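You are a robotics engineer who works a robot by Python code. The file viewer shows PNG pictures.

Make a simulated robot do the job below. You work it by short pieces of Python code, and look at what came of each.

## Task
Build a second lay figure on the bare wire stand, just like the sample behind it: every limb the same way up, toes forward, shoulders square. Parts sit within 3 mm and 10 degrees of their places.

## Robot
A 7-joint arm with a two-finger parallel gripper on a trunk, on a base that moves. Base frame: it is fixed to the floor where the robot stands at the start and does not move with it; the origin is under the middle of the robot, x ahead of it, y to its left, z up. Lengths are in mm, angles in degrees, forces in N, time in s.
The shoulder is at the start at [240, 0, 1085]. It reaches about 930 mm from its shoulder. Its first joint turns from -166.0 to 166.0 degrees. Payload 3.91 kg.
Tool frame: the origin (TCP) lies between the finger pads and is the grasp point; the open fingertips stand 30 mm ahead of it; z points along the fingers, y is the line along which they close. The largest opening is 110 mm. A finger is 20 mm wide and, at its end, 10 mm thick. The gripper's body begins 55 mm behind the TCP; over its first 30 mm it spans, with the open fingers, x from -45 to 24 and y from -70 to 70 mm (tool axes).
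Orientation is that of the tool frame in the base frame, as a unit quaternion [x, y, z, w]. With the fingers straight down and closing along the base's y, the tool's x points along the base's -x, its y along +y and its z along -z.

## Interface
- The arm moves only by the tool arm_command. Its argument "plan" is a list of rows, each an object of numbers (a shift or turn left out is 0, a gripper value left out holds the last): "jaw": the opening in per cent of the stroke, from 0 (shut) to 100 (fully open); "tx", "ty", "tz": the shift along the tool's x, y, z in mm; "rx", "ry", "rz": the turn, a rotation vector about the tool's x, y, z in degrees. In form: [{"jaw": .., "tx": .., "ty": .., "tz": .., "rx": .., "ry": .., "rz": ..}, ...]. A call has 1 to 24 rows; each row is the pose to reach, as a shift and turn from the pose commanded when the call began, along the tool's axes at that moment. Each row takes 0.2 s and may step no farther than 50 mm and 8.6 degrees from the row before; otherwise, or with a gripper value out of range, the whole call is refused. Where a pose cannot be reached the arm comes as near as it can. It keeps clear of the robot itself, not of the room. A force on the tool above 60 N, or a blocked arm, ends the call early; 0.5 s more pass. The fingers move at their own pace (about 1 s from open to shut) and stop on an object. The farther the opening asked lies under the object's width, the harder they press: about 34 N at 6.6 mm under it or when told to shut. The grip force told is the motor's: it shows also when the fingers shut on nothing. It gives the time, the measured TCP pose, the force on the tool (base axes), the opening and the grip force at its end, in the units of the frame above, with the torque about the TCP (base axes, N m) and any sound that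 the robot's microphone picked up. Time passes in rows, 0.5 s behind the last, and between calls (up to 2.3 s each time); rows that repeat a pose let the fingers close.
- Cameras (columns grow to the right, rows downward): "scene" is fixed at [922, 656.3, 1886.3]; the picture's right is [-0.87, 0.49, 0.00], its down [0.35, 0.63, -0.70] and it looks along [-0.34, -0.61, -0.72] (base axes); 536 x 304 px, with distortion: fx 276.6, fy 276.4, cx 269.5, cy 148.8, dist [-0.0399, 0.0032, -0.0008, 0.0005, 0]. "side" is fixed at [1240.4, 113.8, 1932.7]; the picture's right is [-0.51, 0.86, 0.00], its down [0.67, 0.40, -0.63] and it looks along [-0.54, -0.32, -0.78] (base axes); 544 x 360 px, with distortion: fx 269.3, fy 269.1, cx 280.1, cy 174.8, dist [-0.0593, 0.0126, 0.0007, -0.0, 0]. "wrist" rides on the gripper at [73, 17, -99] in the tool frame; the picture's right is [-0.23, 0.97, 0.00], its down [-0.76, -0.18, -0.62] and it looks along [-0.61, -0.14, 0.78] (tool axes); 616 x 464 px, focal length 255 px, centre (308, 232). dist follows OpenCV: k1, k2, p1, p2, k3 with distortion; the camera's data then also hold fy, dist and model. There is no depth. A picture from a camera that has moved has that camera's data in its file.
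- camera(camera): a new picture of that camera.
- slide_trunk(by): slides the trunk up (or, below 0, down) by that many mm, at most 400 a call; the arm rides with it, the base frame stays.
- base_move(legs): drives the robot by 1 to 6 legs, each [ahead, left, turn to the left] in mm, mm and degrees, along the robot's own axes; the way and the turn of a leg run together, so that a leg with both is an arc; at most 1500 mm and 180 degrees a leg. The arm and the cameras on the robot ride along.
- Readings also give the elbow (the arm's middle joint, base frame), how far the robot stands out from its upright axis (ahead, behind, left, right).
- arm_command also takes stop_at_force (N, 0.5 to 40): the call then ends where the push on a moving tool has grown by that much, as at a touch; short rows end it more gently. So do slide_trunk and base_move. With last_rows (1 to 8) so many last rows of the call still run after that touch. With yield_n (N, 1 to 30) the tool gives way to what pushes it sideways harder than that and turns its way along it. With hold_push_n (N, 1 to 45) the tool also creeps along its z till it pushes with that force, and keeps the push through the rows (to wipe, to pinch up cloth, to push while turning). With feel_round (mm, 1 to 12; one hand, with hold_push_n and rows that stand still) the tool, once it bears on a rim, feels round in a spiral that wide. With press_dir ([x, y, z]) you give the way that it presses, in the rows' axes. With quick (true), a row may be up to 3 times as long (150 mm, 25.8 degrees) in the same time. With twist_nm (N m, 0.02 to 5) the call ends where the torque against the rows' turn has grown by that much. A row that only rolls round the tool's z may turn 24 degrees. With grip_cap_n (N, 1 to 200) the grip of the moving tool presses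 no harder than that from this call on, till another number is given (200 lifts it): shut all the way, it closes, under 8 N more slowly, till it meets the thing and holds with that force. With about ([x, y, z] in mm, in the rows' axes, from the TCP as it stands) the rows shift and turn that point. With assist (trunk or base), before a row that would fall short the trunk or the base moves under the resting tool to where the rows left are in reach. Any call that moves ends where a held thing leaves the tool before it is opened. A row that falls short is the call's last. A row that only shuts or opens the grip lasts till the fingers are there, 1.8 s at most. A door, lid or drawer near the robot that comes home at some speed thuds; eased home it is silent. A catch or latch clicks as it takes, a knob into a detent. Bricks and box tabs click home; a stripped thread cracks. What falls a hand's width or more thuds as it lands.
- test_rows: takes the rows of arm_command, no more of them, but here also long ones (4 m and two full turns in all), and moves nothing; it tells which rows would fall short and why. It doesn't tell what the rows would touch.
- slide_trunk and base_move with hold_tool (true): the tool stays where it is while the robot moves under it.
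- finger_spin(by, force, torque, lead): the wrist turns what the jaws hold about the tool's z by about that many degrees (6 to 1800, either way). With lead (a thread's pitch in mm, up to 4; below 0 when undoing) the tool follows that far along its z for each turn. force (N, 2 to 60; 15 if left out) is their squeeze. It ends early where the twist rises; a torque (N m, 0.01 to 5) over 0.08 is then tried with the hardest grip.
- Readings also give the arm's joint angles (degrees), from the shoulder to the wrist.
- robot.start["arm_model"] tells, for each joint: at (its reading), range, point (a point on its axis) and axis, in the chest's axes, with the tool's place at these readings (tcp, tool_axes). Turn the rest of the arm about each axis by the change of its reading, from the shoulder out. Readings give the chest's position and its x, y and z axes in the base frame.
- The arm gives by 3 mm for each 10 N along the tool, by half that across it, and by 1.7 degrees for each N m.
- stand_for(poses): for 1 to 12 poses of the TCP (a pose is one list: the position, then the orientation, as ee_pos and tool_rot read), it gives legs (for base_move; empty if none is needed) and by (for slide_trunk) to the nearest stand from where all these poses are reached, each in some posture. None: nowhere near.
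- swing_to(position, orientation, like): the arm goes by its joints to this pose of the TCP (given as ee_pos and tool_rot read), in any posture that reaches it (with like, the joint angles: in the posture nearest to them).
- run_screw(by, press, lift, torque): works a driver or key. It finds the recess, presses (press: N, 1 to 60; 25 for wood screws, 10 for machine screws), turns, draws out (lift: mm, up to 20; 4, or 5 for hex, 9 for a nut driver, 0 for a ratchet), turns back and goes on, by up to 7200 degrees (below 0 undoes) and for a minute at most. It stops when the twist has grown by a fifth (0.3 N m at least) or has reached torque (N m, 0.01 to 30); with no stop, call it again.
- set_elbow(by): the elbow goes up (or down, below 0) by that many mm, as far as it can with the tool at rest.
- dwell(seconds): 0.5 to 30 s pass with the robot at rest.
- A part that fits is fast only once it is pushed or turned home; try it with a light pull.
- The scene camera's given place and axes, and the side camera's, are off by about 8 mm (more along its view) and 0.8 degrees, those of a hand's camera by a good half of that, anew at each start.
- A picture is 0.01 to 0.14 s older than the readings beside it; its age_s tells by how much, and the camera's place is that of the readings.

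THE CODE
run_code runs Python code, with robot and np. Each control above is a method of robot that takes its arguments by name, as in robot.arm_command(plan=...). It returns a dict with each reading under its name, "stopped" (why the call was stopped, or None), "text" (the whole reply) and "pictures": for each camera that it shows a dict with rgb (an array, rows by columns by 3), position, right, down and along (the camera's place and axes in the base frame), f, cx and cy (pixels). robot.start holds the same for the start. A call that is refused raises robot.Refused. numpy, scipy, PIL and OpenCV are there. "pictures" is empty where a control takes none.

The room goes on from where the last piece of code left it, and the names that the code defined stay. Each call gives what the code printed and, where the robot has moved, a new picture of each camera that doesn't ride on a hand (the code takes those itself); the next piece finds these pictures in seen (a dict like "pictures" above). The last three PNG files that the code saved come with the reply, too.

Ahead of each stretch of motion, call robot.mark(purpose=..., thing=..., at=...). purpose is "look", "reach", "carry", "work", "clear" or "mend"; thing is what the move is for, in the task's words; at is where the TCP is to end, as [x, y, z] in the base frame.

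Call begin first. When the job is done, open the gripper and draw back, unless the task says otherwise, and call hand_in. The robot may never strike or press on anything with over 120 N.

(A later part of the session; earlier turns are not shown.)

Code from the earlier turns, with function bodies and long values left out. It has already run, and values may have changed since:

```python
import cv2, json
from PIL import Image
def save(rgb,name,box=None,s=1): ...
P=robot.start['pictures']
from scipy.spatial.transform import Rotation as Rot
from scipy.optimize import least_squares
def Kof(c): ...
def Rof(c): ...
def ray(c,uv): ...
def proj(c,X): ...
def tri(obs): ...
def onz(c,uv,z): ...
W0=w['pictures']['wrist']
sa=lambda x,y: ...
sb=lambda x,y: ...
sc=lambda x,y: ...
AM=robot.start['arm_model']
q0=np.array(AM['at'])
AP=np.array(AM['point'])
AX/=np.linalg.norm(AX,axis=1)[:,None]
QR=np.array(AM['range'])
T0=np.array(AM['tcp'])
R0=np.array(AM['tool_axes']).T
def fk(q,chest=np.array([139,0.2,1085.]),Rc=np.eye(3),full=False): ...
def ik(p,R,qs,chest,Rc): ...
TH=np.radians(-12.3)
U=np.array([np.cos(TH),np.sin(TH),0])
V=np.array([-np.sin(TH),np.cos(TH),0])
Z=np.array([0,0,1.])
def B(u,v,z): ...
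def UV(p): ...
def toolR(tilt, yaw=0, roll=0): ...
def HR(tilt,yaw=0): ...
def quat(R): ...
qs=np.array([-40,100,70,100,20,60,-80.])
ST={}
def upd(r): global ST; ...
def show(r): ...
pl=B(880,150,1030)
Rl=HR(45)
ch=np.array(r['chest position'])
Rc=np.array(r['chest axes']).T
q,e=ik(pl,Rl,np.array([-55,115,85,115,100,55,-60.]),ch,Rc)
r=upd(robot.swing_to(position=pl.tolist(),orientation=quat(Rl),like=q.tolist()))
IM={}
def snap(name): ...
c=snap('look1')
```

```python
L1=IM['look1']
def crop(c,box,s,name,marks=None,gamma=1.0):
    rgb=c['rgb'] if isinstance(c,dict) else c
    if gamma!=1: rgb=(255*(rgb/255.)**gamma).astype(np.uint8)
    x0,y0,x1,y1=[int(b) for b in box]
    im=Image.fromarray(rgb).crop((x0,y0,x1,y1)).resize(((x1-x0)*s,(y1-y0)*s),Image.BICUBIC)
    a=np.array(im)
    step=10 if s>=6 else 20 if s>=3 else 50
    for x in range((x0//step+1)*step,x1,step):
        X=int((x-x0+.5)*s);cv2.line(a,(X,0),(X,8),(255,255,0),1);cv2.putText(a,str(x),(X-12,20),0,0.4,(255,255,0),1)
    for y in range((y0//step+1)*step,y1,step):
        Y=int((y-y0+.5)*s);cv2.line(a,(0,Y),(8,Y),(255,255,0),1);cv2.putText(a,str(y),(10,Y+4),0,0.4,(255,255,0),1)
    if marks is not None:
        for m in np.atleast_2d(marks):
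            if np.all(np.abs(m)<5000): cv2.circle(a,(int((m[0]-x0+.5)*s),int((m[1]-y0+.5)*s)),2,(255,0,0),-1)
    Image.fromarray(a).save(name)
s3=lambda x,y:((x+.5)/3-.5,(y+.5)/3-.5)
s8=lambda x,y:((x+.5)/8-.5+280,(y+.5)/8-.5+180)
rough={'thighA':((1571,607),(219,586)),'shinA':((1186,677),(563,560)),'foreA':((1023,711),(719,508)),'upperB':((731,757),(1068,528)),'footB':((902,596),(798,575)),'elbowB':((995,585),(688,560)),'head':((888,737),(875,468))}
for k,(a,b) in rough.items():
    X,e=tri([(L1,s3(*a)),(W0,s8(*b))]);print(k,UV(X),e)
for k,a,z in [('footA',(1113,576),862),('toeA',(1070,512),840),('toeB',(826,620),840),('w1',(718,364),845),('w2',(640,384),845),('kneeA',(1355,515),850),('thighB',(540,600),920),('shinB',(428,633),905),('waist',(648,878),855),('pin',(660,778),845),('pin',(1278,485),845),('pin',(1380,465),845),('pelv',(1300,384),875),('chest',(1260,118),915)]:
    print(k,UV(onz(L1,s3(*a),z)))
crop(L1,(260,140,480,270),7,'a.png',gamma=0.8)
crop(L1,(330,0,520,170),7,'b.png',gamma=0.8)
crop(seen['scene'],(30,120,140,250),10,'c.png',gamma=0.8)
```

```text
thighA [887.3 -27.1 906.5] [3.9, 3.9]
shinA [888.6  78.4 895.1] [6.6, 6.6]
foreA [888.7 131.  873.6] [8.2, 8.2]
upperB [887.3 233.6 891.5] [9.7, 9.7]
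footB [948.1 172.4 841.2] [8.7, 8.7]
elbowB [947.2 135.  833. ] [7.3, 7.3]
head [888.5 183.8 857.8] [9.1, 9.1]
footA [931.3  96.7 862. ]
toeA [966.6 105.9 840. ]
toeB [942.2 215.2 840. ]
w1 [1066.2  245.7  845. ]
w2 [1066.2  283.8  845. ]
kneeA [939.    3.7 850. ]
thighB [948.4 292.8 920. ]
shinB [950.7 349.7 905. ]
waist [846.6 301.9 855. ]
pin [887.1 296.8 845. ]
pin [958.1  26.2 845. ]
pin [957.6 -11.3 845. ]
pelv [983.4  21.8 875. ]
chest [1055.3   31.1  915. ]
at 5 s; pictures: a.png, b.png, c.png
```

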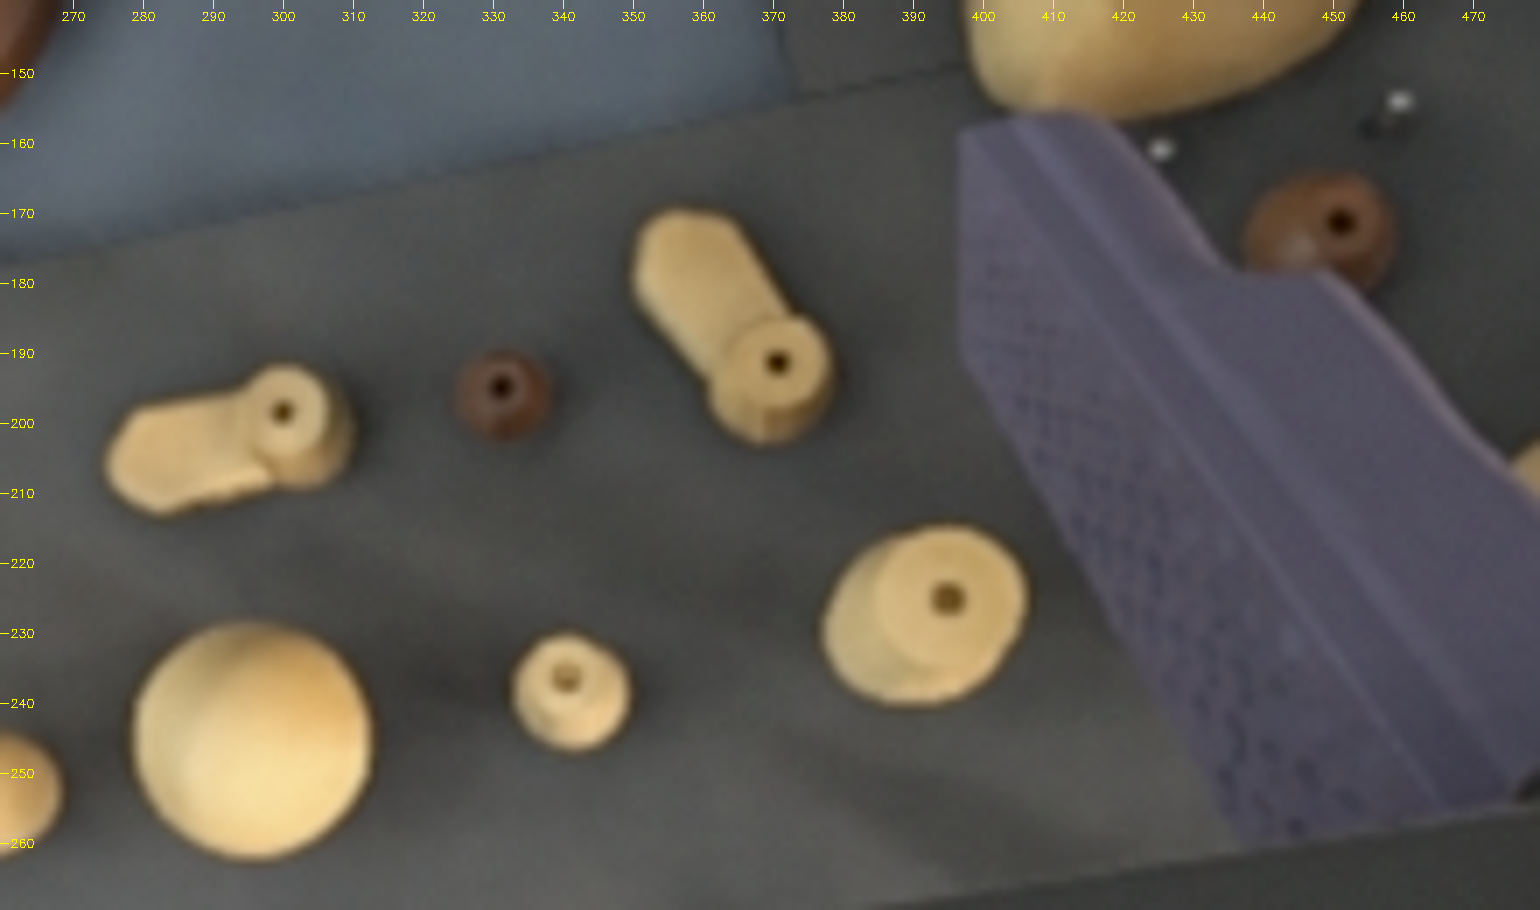

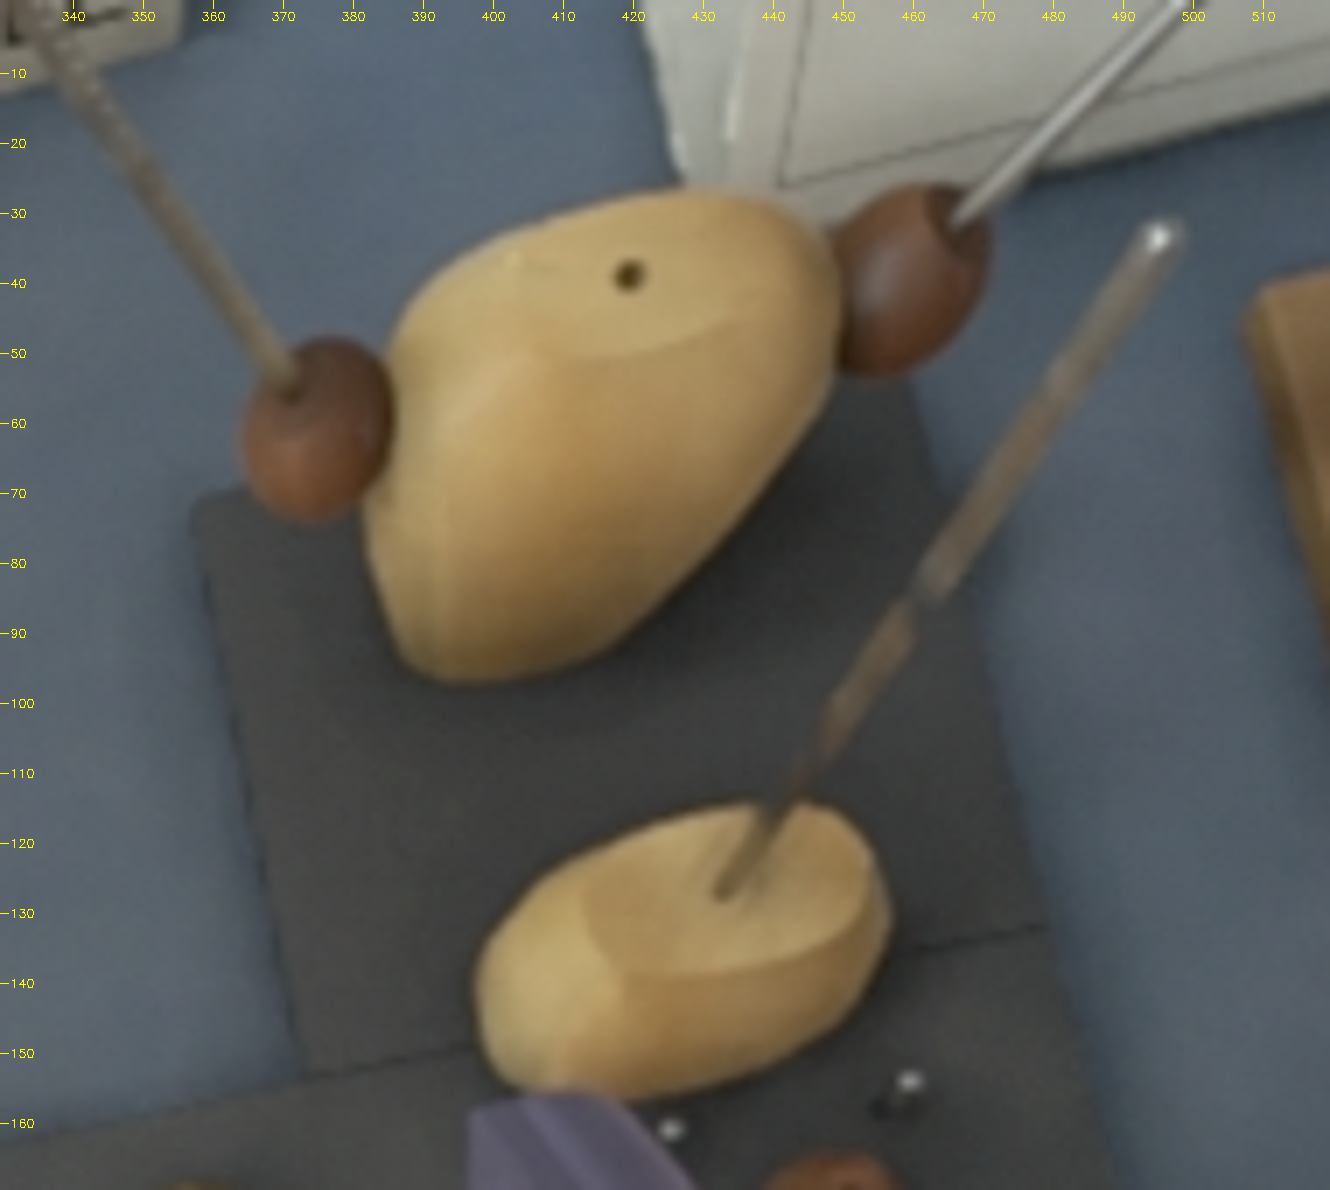

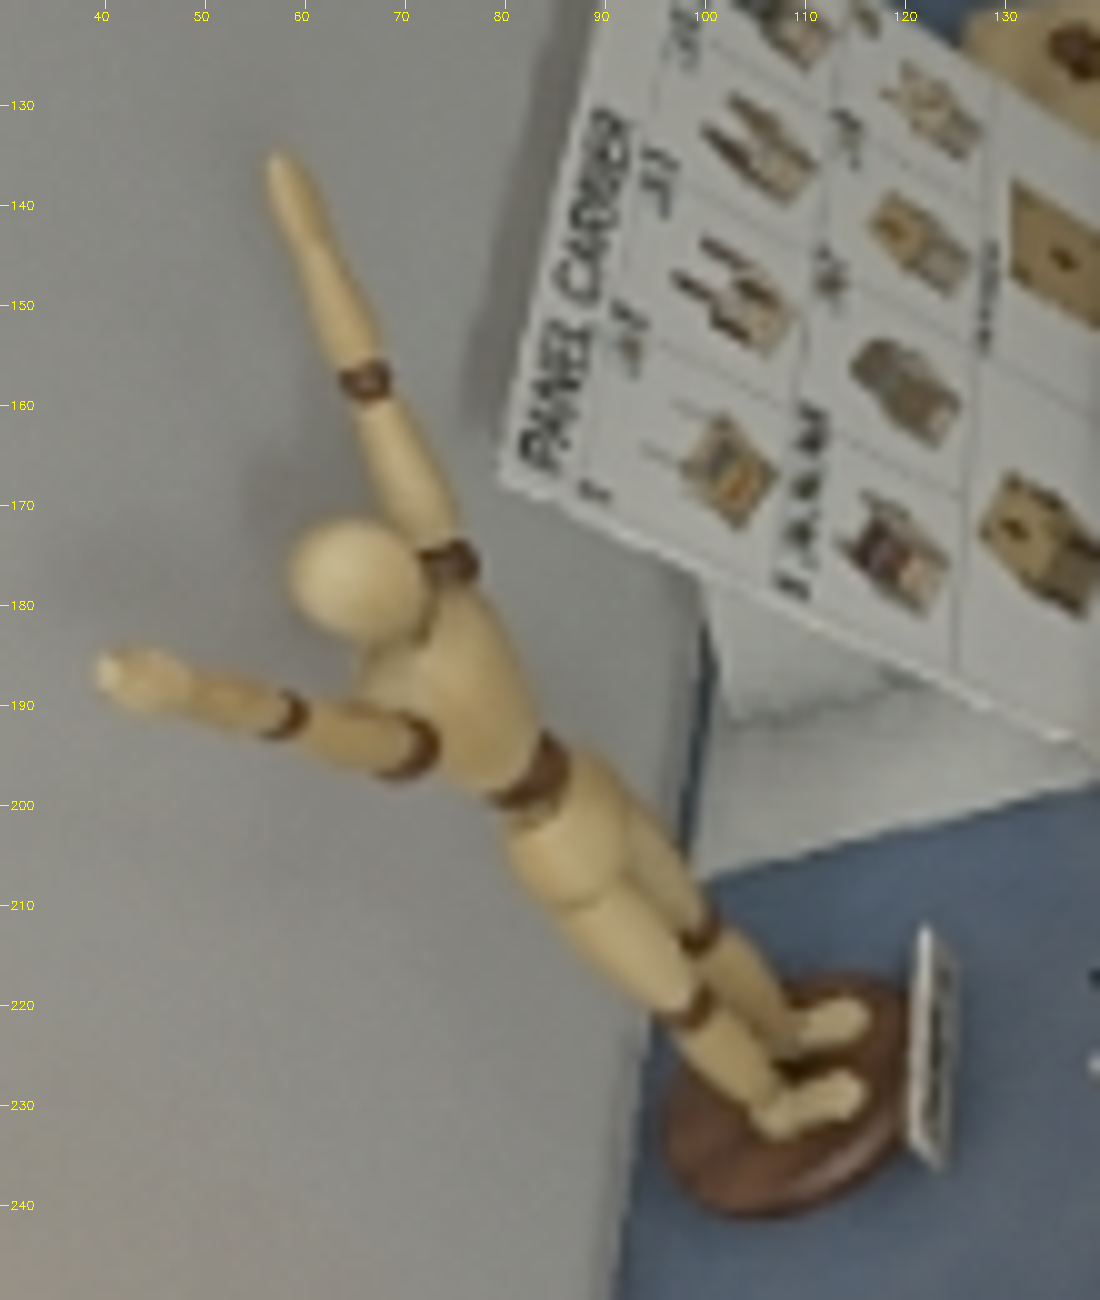

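```python
for c in (L1,):
    Rt=c['Rt'];print('cam in tool',Rt.T@(c['position']-c['ee']));print((Rof(c)@Rt*1000))
    tips=np.array([[x,y,30] for x in(-10,10) for y in (-55,55)])
    pp=proj(c,c['ee']+tips@Rt.T);print(pp)
crop(L1,(90,140,560,400),3,'a.png',marks=pp,gamma=0.6)
crop(P['side'],(295,65,355,155),10,'b.png',gamma=0.7)
a=Image.fromarray(P['scene']['rgb']).crop((230,30,290,125)).resize((600,950),Image.BICUBIC)
b=Image.fromarray(seen['scene']['rgb']).crop((170,135,230,230)).resize((600,950),Image.BICUBIC)
c_=Image.fromarray(seen['side']['rgb']).crop((285,180,345,275)).resize((600,950),Image.BICUBIC)
Image.fromarray((255*(np.hstack([np.array(a),np.array(b),np.array(c_)])/255)**0.7).astype(np.uint8)).save('c.png')
print(proj(P['scene'],W0['position']),proj(P['side'],W0['position']),proj(seen['scene'],L1['position']),proj(seen['side'],L1['position']))
```

```text
cam in tool [ 73.5  17.6 -99.1]
[[-227.9  973.7    0.2]
 [-762.  -178.2 -622.5]
 [-606.1 -142.   782.6]]
[[226.7 226. ]
 [404.5 191.3]
 [212.4 199.6]
 [404.6 158.7]]
[275.4  75. ] [334.2 106.2] [184.6 162.3] [294.  229.9]
at 5 s; pictures: a.png, b.png, c.png
```

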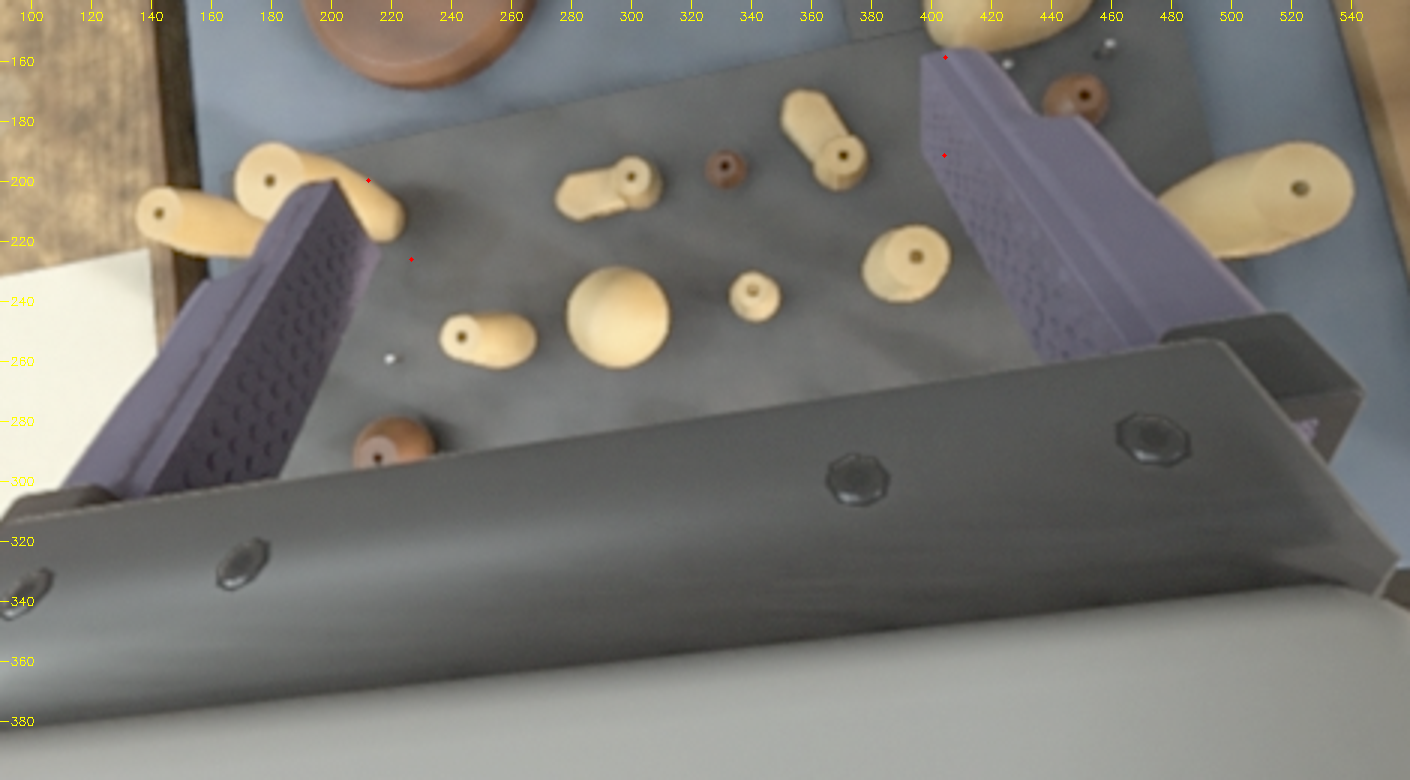

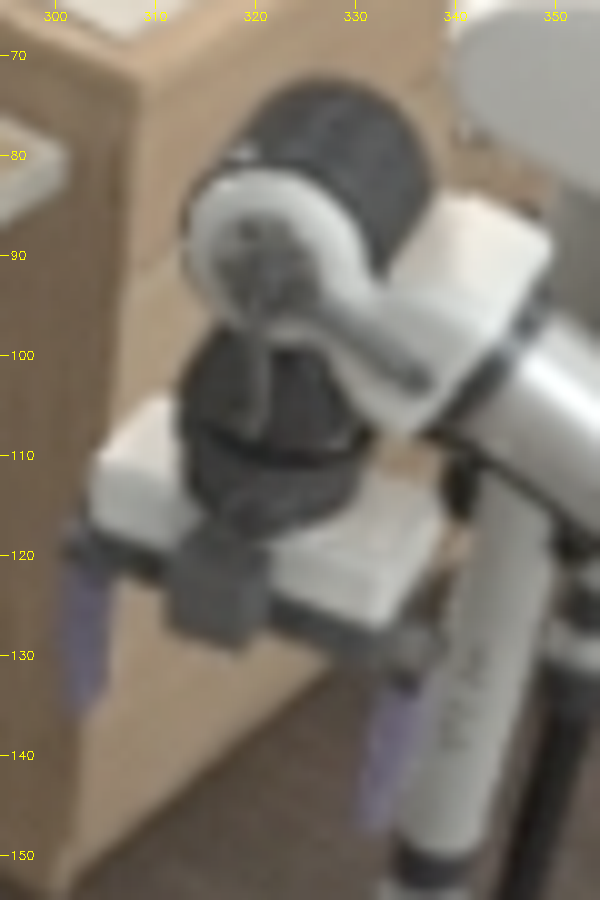

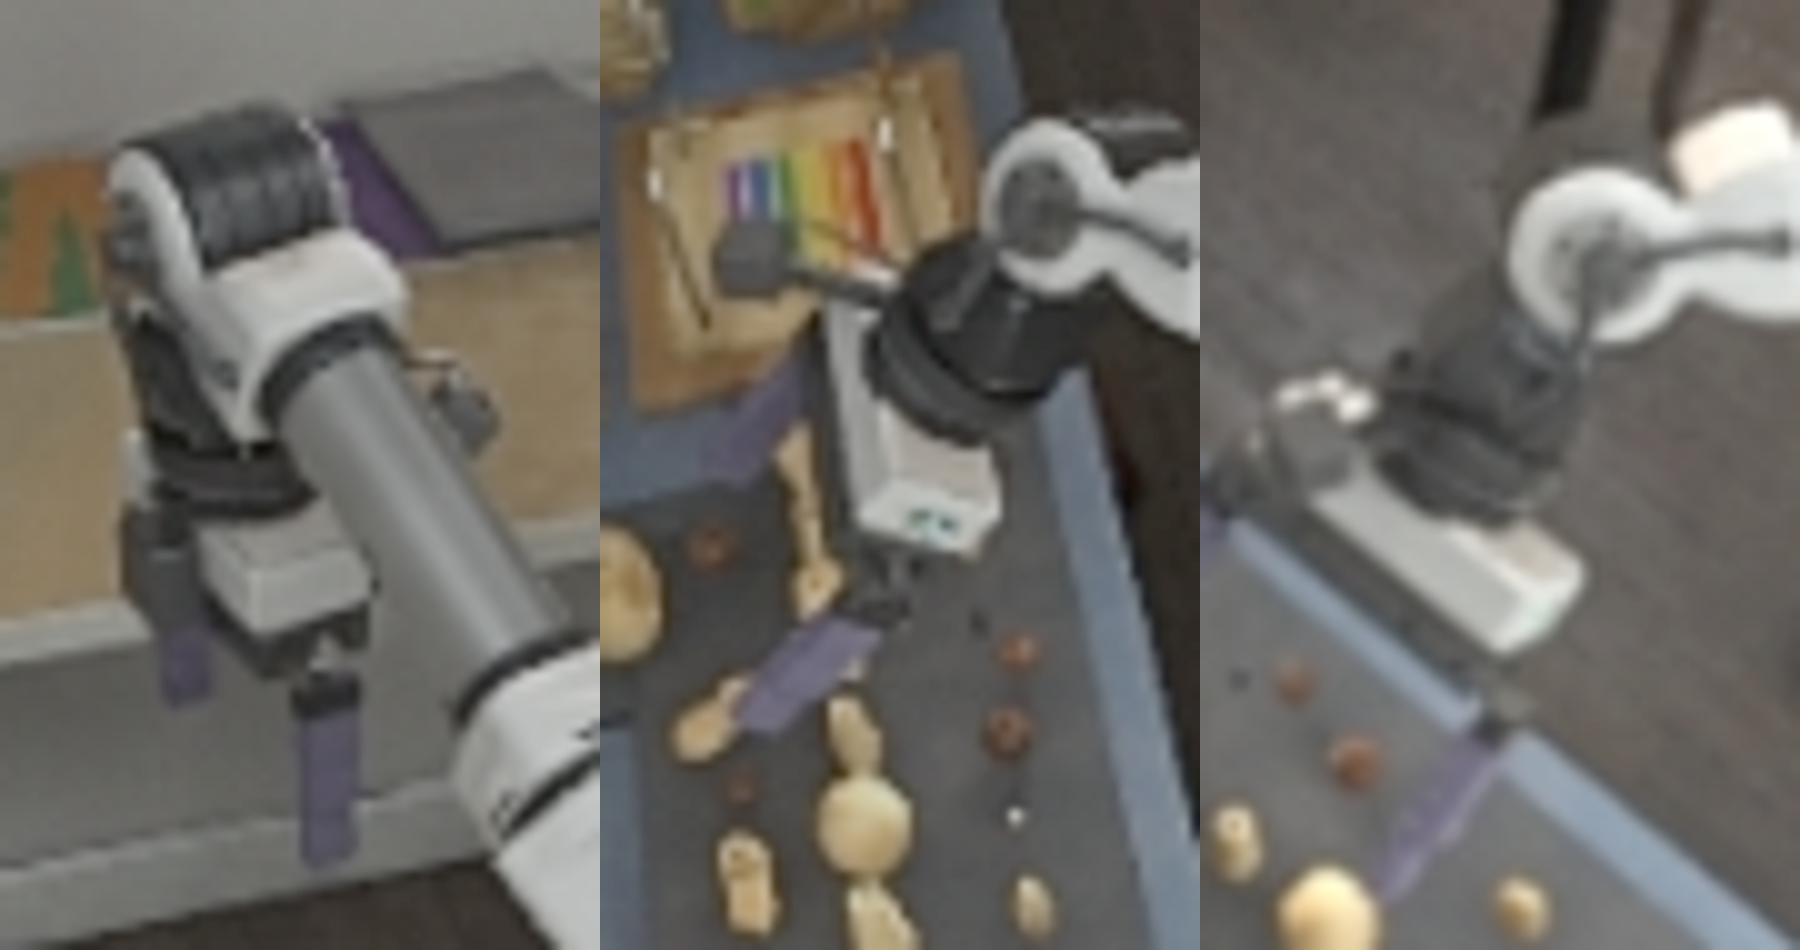

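```python
from scipy.spatial.transform import Slerp
CMD=[pl.copy(),Rl.copy()]
JAW=[100.]
def rows_from(poses,jaws=None):
    p0,R0_=CMD;rows=[]
    for i,(p,R) in enumerate(poses):
        t=R0_.T@(p-p0);rv=np.degrees(Rot.from_matrix(R0_.T@R).as_rotvec())
        d=dict(tx=float(t[0]),ty=float(t[1]),tz=float(t[2]),rx=float(rv[0]),ry=float(rv[1]),rz=float(rv[2]))
        if jaws is not None and jaws[i] is not None: d['jaw']=float(jaws[i])
        rows.append(d)
    return rows
def path(wps,vmax=42,wmax=8.0,blend=25,start=None,ease=True):
    # wps: list of (p,R); rounded corners, eased ends; returns poses per row
    W=[tuple(start or CMD)]+[(np.array(p,float),R) for p,R in wps]
    cost=[max(np.linalg.norm(b[0]-a[0])/vmax,np.degrees(Rot.from_matrix(a[1].T@b[1]).magnitude())/wmax,1e-3) for a,b in zip(W,W[1:])]
    s=np.r_[0,np.cumsum(cost)];L=s[-1]
    sl=Slerp(s,Rot.from_matrix([w_[1] for w_ in W]));Pp=np.array([w_[0] for w_ in W])
    def lin(x): return np.array([np.interp(x,s,Pp[:,k]) for k in range(3)])
    def pos(x):
        for j in range(1,len(W)-1):
            la=np.linalg.norm(Pp[j]-Pp[j-1]);lb=np.linalg.norm(Pp[j+1]-Pp[j])
            a=cost[j-1]*min(.5,blend/max(la,1e-6));b=cost[j]*min(.5,blend/max(lb,1e-6))
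            if s[j]-a<x<s[j]+b:
                t=.5*(x-s[j]+a)/a if x<s[j] else .5+.5*(x-s[j])/b
                return (1-t)**2*lin(s[j]-a)+2*t*(1-t)*Pp[j]+t*t*lin(s[j]+b)
        return lin(x)
    n=int(np.ceil(L+(1.4 if ease else 0)))
    wv=np.ones(n)
    if ease and n>=3:
        wv[0]=.55;wv[-1]=.3
        if n>=5: wv[-2]=.75
    xs=np.cumsum(wv)/wv.sum()*L;xs[-1]=L
    return [(pos(x),sl(min(x,L)).as_matrix()) for x in xs]
def run(poses,jaw=None,jaw_from=0,quiet=False,**kw):
    # jaw in mm
    r=None
    for k in range(0,len(poses),24):
        ch_=poses[k:k+24]
        jw=None
        if jaw is not None:
            jw=[(jaw/1.1 if k+i>=jaw_from else None) for i in range(len(ch_))]
        r=upd(robot.arm_command(plan=rows_from(ch_,jw),**kw))
        if r['stopped']:
            CMD[0]=np.array(r['ee_pos']);CMD[1]=Rot.from_quat(r['tool_rot']).as_matrix();break
        CMD[0],CMD[1]=ch_[-1][0].copy(),ch_[-1][1].copy()
    if not quiet:
        show(r);print('   meas-cmd',UV(np.array(r['ee_pos'])-CMD[0]),np.degrees((Rot.from_quat(r['tool_rot'])*Rot.from_matrix(CMD[1]).inv()).as_rotvec()).round(2).tolist())
    return r
def test(poses):
    print(robot.test_rows(plan=rows_from(poses[-24:] if len(poses)>24 else poses))['text'])
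_snap=snap
def snap(name):
    c=_snap(name);c['cp']=CMD[0].copy();c['cR']=CMD[1].copy();return c
L1['cp']=pl.copy();L1['cR']=Rl.copy()
RfB=HR(5,-88)
p1=B(945,190,1000)
ps=path([(p1,RfB)]);print(len(ps));test(ps)
robot.mark(purpose='reach',thing='first foot',at=B(945,205,862).tolist())
run(ps,jaw=60)
c=snap('fB1');crop(c,(0,0,616,330),3,'a.png')
```

```text
14
every row is in reach
t 8.2 stop None uvz [943.9 189.6 999.9] F [-0.3 -0.2  0.1] M [0.0, 0.01, 0.02] grip 60.2 0.0 q [-39.2 103.8  89.8  73.5  72.3  92.   65.5] elbow [ 601.3  313.9 1168.7] chest [258.8, -15.4, 1085.5]
    ["joints allow a turn about the tool's z of: [100.0, -240.0]"]
   meas-cmd [-1.1 -0.4 -0.1] [0.12, 0.02, -0.18]
at 8 s; pictures: scene, side, a.png
```

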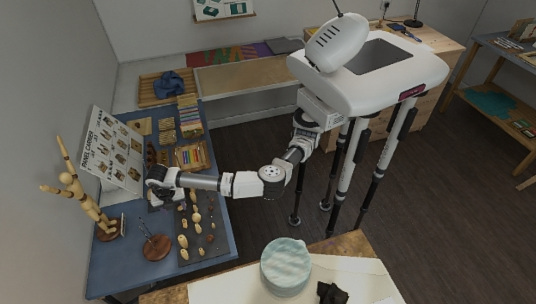

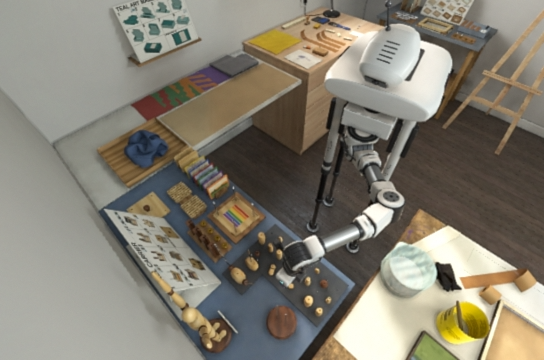

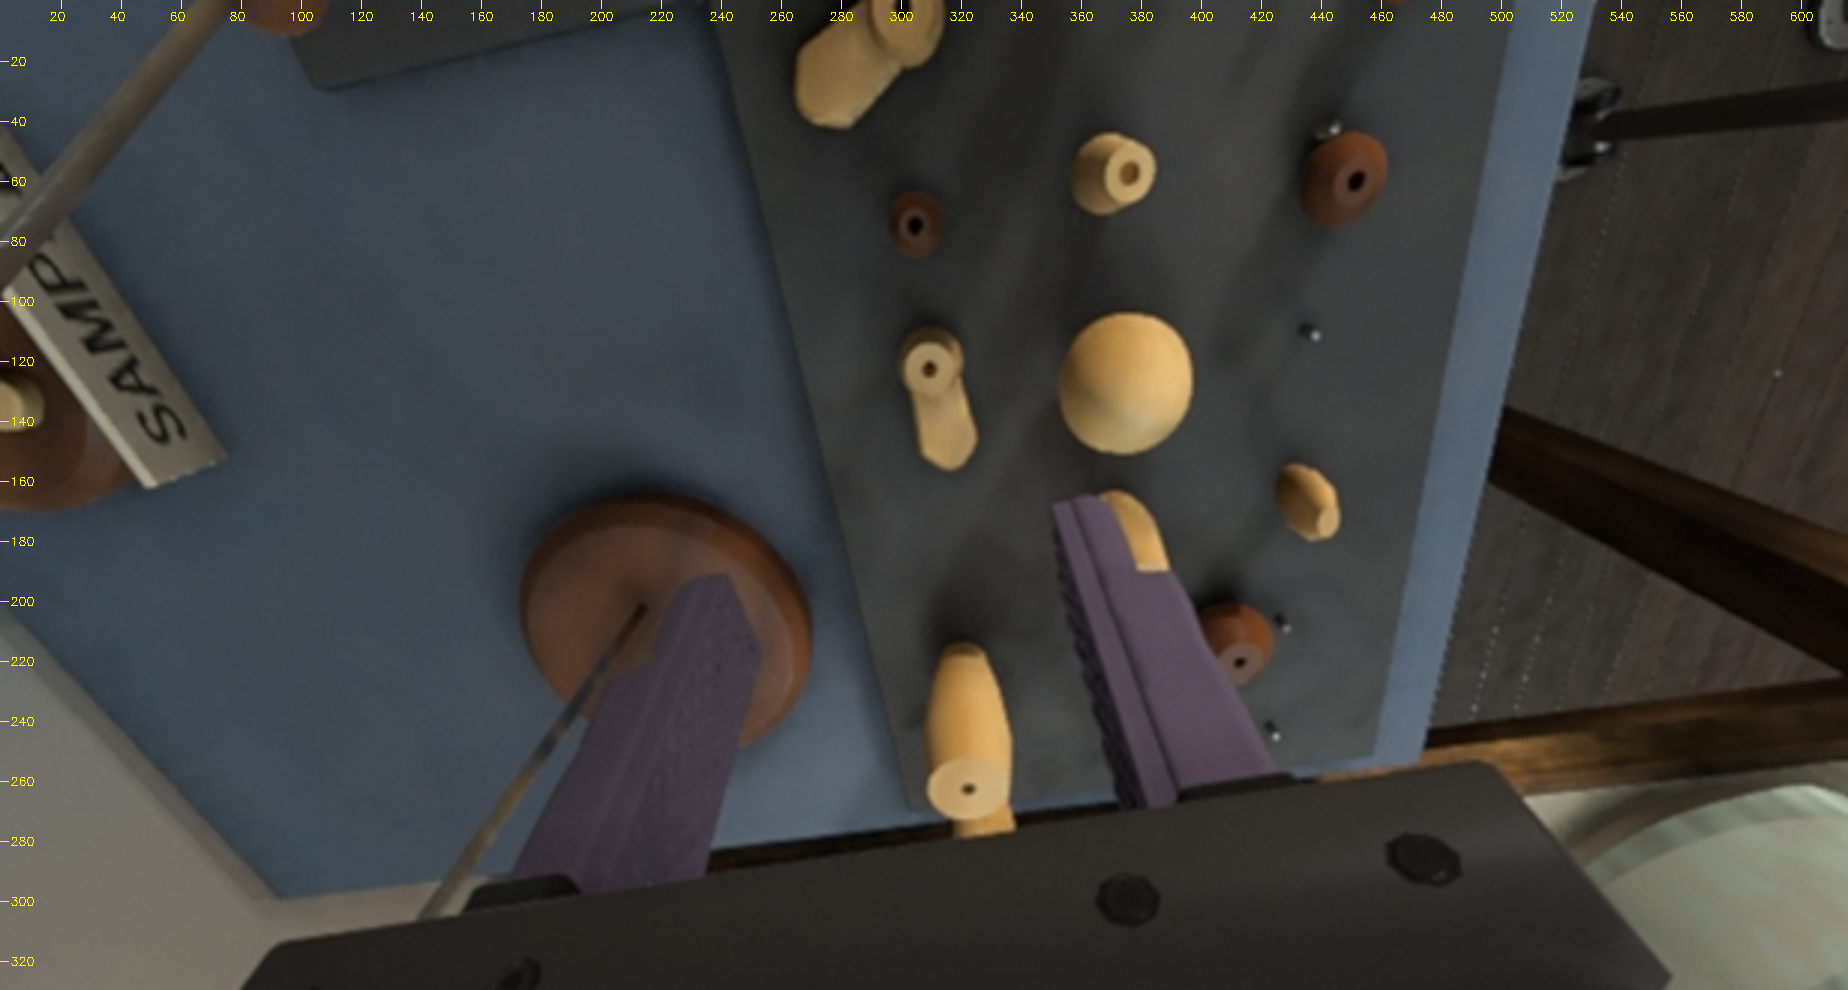

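```python
from scipy import ndimage as ndi
W0=dict(W0);W0['ee']=np.array(robot.start['ee_pos']);W0['Rt']=Rot.from_quat(robot.start['tool_rot']).as_matrix();W0['gw']=110;W0['cp']=W0['ee'];W0['cR']=W0['Rt'];IM['W0']=W0
for k,c in IM.items(): print(k,(c['Rt'].T@(c['position']-c['ee'])).round(2).tolist(),Rot.from_matrix(c['Rt'].T@Rof(c).T).as_rotvec(degrees=True).round(2).tolist())
def blob(c,uv,r=4,dark=True):
    g=c['rgb'].astype(float)[:,:,:2].mean(2)
    if not dark: g=-g
    x,y=uv
    s=4;n=int(r*s)
    for it in range(6):
        yy,xx=np.mgrid[-n:n+1,-n:n+1]/s
        v=ndi.map_coordinates(g,[yy+y,xx+x],order=1,mode='nearest');rr=np.hypot(xx,yy)
        bg=np.percentile(v[(rr>r*.7)&(rr<=r)],35);lo=v[rr<r*.8].min()
        wt=np.clip((bg-(bg-lo)*.3)-v,0,(bg-lo)*.4)*(rr<=r)
        if wt.sum()<=0: break
        x+=(wt*xx).sum()/wt.sum();y+=(wt*yy).sum()/wt.sum()
    return np.array([x,y])
OBS={}
def ob(im,name,uv,r=4,sig=0.35,dark=True):
    p=blob(IM[im],uv,r,dark) if r else np.array(uv,float)
    if r and np.linalg.norm(p-uv)>2.5: print('far',im,name,uv,p)
    OBS[(im,name)]=(p,sig);return p
for n,uv in dict(footB=(300,198.3),elbowB=(331,195),footA=(370.6,191.3),foreA=(340.4,236.4),shinA=(395,225),thighB=(179.6,199.7),shinB=(142.3,210.7),waist=(215.7,292.3),upperB=(243.3,252),thighA=(523.3,202),kneeA=(451,171),chest=(419.4,39)).items(): ob('look1',n,uv)
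for n,uv in dict(w1b=(238.5,120.5),w2b=(212.5,127),head=(295.5,245.2),matc=(357,71)).items(): ob('look1',n,uv,0,0.8)
for n,uv in dict(footB=(309.5,122.4),elbowB=(304.5,74.8),foreA=(376,57.3),kneeB=(451.7,59.6),thighB=(322.4,262.6),waist=(412.6,220.3)).items(): ob('fB1',n,uv,5 if n in('foreA','kneeB') else 4)
for n,uv in dict(w1b=(213.7,202.3),matc=(106,30),head=(375,127.3)).items(): ob('fB1',n,uv,0,0.8)
for n,uv in dict(thighA=(219,586),shinA=(563,560),foreA=(719,508),upperB=(1068,528),footB=(798,575),upperA=(388,533),kneeB=(773,288),elbowB=(688,560),head=(875,468)).items(): ob('W0',n,s8(*uv),0,0.4)
TOBS=[('look1',(10,55,30),(396.7,158.5)),('look1',(-10,55,30),(396.7,190)),('look1',(10,-55,30),(201.5,199.8)),('look1',(-10,-55,30),(216.5,224.5)),
      ('fB1',(10,30.1,30),(350.7,167.5)),('fB1',(10,-30.1,30),(241.5,191)),('fB1',(-10,-30.1,30),(253.5,218))]
HE_p0=L1['Rt'].T@(L1['position']-L1['ee']);HE_R0=L1['Rt'].T@Rof(L1).T
HE=np.zeros(7);DP={};LM={}
def camT(he=None):
    he=HE if he is None else he
    return HE_p0+he[:3],HE_R0@Rot.from_rotvec(np.radians(he[3:6])).as_matrix(),254.8+he[6]
def toolpose(im,d=None):
    c=IM[im];d=DP.get(im,np.zeros(6)) if d is None else d
    return c['ee']+d[:3],Rot.from_rotvec(np.radians(d[3:])).as_matrix()@c['Rt']
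def ptool(X,he=None):
    p,R,f=camT(he);Xc=(np.array(X,float)-p)@R
    return f*Xc[...,:2]/Xc[...,2:]+np.array([308,232.])+PP0
PP0=np.array([-0.5,-0.5])
def pw(im,X):
    p,R=toolpose(im);return ptool((np.array(X,float)-p)@R)
def rtool(uv):
    p,R,f=camT();d=R@np.r_[(np.array(uv)-PP0-[308,232])/f,1];return p,d/np.linalg.norm(d)
def rw(im,uv):
    p,R=toolpose(im);o,d=rtool(uv);return p+R@o,R@d
def wz(im,uv,z):
    o,d=rw(im,uv);return o+d*(z-o[2])/d[2]
def triw(obs):
    A=np.zeros((3,3));b=np.zeros(3);rs=[rw(c,uv) for c,uv in obs]
    for o,d in rs:
        M=np.eye(3)-np.outer(d,d);A+=M;b+=M@o
    X=np.linalg.solve(A,b)
    return X,[round(float(np.linalg.norm(np.cross(X-o,d))),2) for o,d in rs]
from scipy.sparse import lil_matrix
SP,SR=0.45,0.12
def BA(verbose=True,tsig=1.0):
    global HE
    names=sorted({n for _,n in OBS if sum(1 for _,m in OBS if m==n)>=2})
    ims=sorted({i for i,n in OBS if n in names})
    for n in names:
        if n not in LM: LM[n]=triw([(i,OBS[(i,m)][0]) for i,m in OBS if m==n])[0]
    x0=np.r_[HE,np.concatenate([DP.get(i,np.zeros(6)) for i in ims]),np.concatenate([LM[n] for n in names])]
    per={i:[n for n in names if (i,n) in OBS] for i in ims}
    idx={i:np.array([names.index(n) for n in per[i]]) for i in ims}
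    uvs={i:np.array([OBS[(i,n)][0] for n in per[i]]) for i in ims};sg={i:np.array([OBS[(i,n)][1] for n in per[i]])[:,None] for i in ims}
    TX=np.array([t[1] for t in TOBS],float);TU=np.array([t[2] for t in TOBS],float)
    def f(x):
        he=x[:7];D_=x[7:7+6*len(ims)].reshape(-1,6);X=x[7+6*len(ims):].reshape(-1,3);res=[]
        for i,d in zip(ims,D_):
            p,R=toolpose(i,d);res.append(((ptool((X[idx[i]]-p)@R,he)-uvs[i])/sg[i]).ravel())
        res.append(((ptool(TX,he)-TU)/tsig).ravel())
        res.append(he/np.array([4,4,4,.6,.6,.6,1.0]))
        for i,d in zip(ims,D_): res.append(d/np.array([SP]*3+[SR]*3)/(2 if i=='W0' else 1))
        return np.concatenate(res)
    r=least_squares(f,x0,loss='soft_l1',f_scale=2.0);x=r.x
    HE=x[:7]
    for i,d in zip(ims,x[7:7+6*len(ims)].reshape(-1,6)): DP[i]=d
    for n,X in zip(names,x[7+6*len(ims):].reshape(-1,3)): LM[n]=X
    cov=np.linalg.inv(r.jac.T@r.jac);sd=np.sqrt(np.diag(cov))
    print('HE',HE.round(2).tolist(),'sd',sd[:7].round(2).tolist(),'cost',round(r.cost,1),'n',len(r.fun)-len(x))
    if verbose:
        for i in ims: print(i,'dp',UV(DP[i][:3]).round(2).tolist(),DP[i][3:].round(2).tolist(),'cmd-meas',UV(IM[i]['cp']-IM[i]['ee']).round(2).tolist())
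        for k,n in enumerate(names): print(n,UV(LM[n]),'sd',sd[7+6*len(ims)+3*k:][:3],{i:round(float(np.linalg.norm(pw(i,LM[n])-OBS[(i,n)][0])),1) for i in ims if (i,n) in OBS})
        print('tips',(ptool(TX)-TU).round(1).tolist())
BA()
```

```text
look1 [73.52, 17.64, -99.12] [-27.35, -34.51, 98.8]
fB1 [71.81, 17.09, -99.83] [-27.23, -34.63, 98.78]
W0 [74.0, 18.0, -98.2] [-27.4, -34.54, 98.74]
HE [-0.67, 2.55, 2.76, -0.55, 0.85, -0.21, 0.19] sd [0.67, 0.61, 0.79, 0.19, 0.18, 0.24, 0.92] cost 12.5 n 34
W0 dp [-0.07, 0.33, -0.08] [0.14, 0.04, -0.03] cmd-meas [0.0, 0.0, 0.0]
fB1 dp [0.17, -0.19, 0.04] [-0.05, -0.05, 0.11] cmd-meas [1.13, 0.37, 0.1]
look1 dp [-0.16, 0.1, -0.02] [0.04, 0.05, -0.03] cmd-meas [-0.21, -0.67, -0.7]
elbowB [932.7 134.7 861.6] sd [0.8 0.6 2.7] {'W0': 0.4, 'fB1': 0.1, 'look1': 0.2}
footB [935.2 170.3 865.2] sd [0.8 0.7 2.7] {'W0': 0.2, 'fB1': 0.2, 'look1': 0.2}
foreA [881.9 132.3 891.7] sd [0.5 0.5 2. ] {'W0': 0.3, 'fB1': 0.1, 'look1': 0.1}
head [881.5 182.  875.6] sd [0.7 0.8 2.4] {'W0': 0.1, 'fB1': 0.4, 'look1': 0.5}
kneeB [820.4 145.4 866.5] sd [0.8 0.8 2. ] {'W0': 0.9, 'fB1': 0.2}
matc [1070.3   80.4  866.2] sd [ 7.7  4.  12.6] {'fB1': 0.0, 'look1': 0.1}
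shinA [882.1  82.4 913.8] sd [0.7 0.7 2. ] {'W0': 0.0, 'look1': 0.0}
thighA [881.7 -16.9 923.6] sd [1.  1.1 1.7] {'W0': 0.0, 'look1': 0.0}
thighB [943.1 282.3 921.5] sd [1.1 1.8 2.4] {'fB1': 0.1, 'look1': 0.1}
upperB [882.6 231.7 901.9] sd [0.8 1.2 2.6] {'W0': 0.3, 'look1': 0.1}
w1b [1054.7  235.   851.7] sd [6.5 3.  9.8] {'fB1': 0.1, 'look1': 0.1}
waist [844.6 283.9 871.5] sd [0.7 2.2 3.4] {'fB1': 0.2, 'look1': 0.3}
tips [[0.2, -0.4], [0.2, 1.1], [-0.1, -1.4], [0.1, 0.8], [-1.6, 0.5], [0.8, -1.0], [1.0, 0.1]]
at 8 s; pictures: none, as the robot has not moved
```

```python
for im,uv in(('look1',(274.7,206)),('fB1',(316,156))): print(UV(wz(im,uv,853)))
run(path([(B(935,205,920),RfB)]),jaw=45)
c=snap('fB2');crop(c,(0,0,616,330),3,'a.png')
for k,c in IM.items(): print(k,(c['cR'].T@(c['position']-c['cp'])).round(2).tolist(),(c['Rt'].T@(c['position']-c['ee'])).round(2).tolist(),Rot.from_matrix(c['cR'].T@Rof(c).T).as_rotvec(degrees=True).round(2).tolist())
for n in LM: print(n,pw('fB2',LM[n]))
```

```text
[934.9 204.4 853. ]
[934.8 204.  853. ]
t 9.5 stop None uvz [936.7 205.1 921. ] F [ 1.3  0.6 -1.3] M [0.03, 0.03, -0.01] grip 45.4 0.1 q [-42.2  98.   94.   77.8  76.9  85.8  65.5] elbow [ 588.7  331.1 1130.4] chest [258.7, -15.3, 1085.5]
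    ["joints allow a turn about the tool's z of: [100.0, -250.0]"]
   meas-cmd [1.7 0.1 1. ] [0.12, 0.02, -0.18]
look1 [74.28, 16.96, -99.38] [73.52, 17.64, -99.12] [-27.42, -34.56, 98.78]
fB1 [72.28, 18.36, -99.58] [71.81, 17.09, -99.83] [-27.33, -34.72, 98.95]
W0 [74.0, 18.0, -98.2] [74.0, 18.0, -98.2] [-27.4, -34.54, 98.74]
fB2 [72.65, 15.76, -98.84] [72.42, 17.36, -97.97] [-27.33, -34.63, 98.84]
elbowB [281.6  51.4]
footB [291.6 125.5]
foreA [398.5  13.5]
head [389.9 132.8]
kneeB [515.1  24.8]
matc [-48.4 -25.3]
shinA [ 429.9 -301.1]
thighA [  59.9 5973.1]
thighB [312.3 327.1]
upperB [400.3 232.9]
w1b [167.8 232.4]
waist [438.1 258.1]
at 9 s; pictures: scene, side, a.png
```

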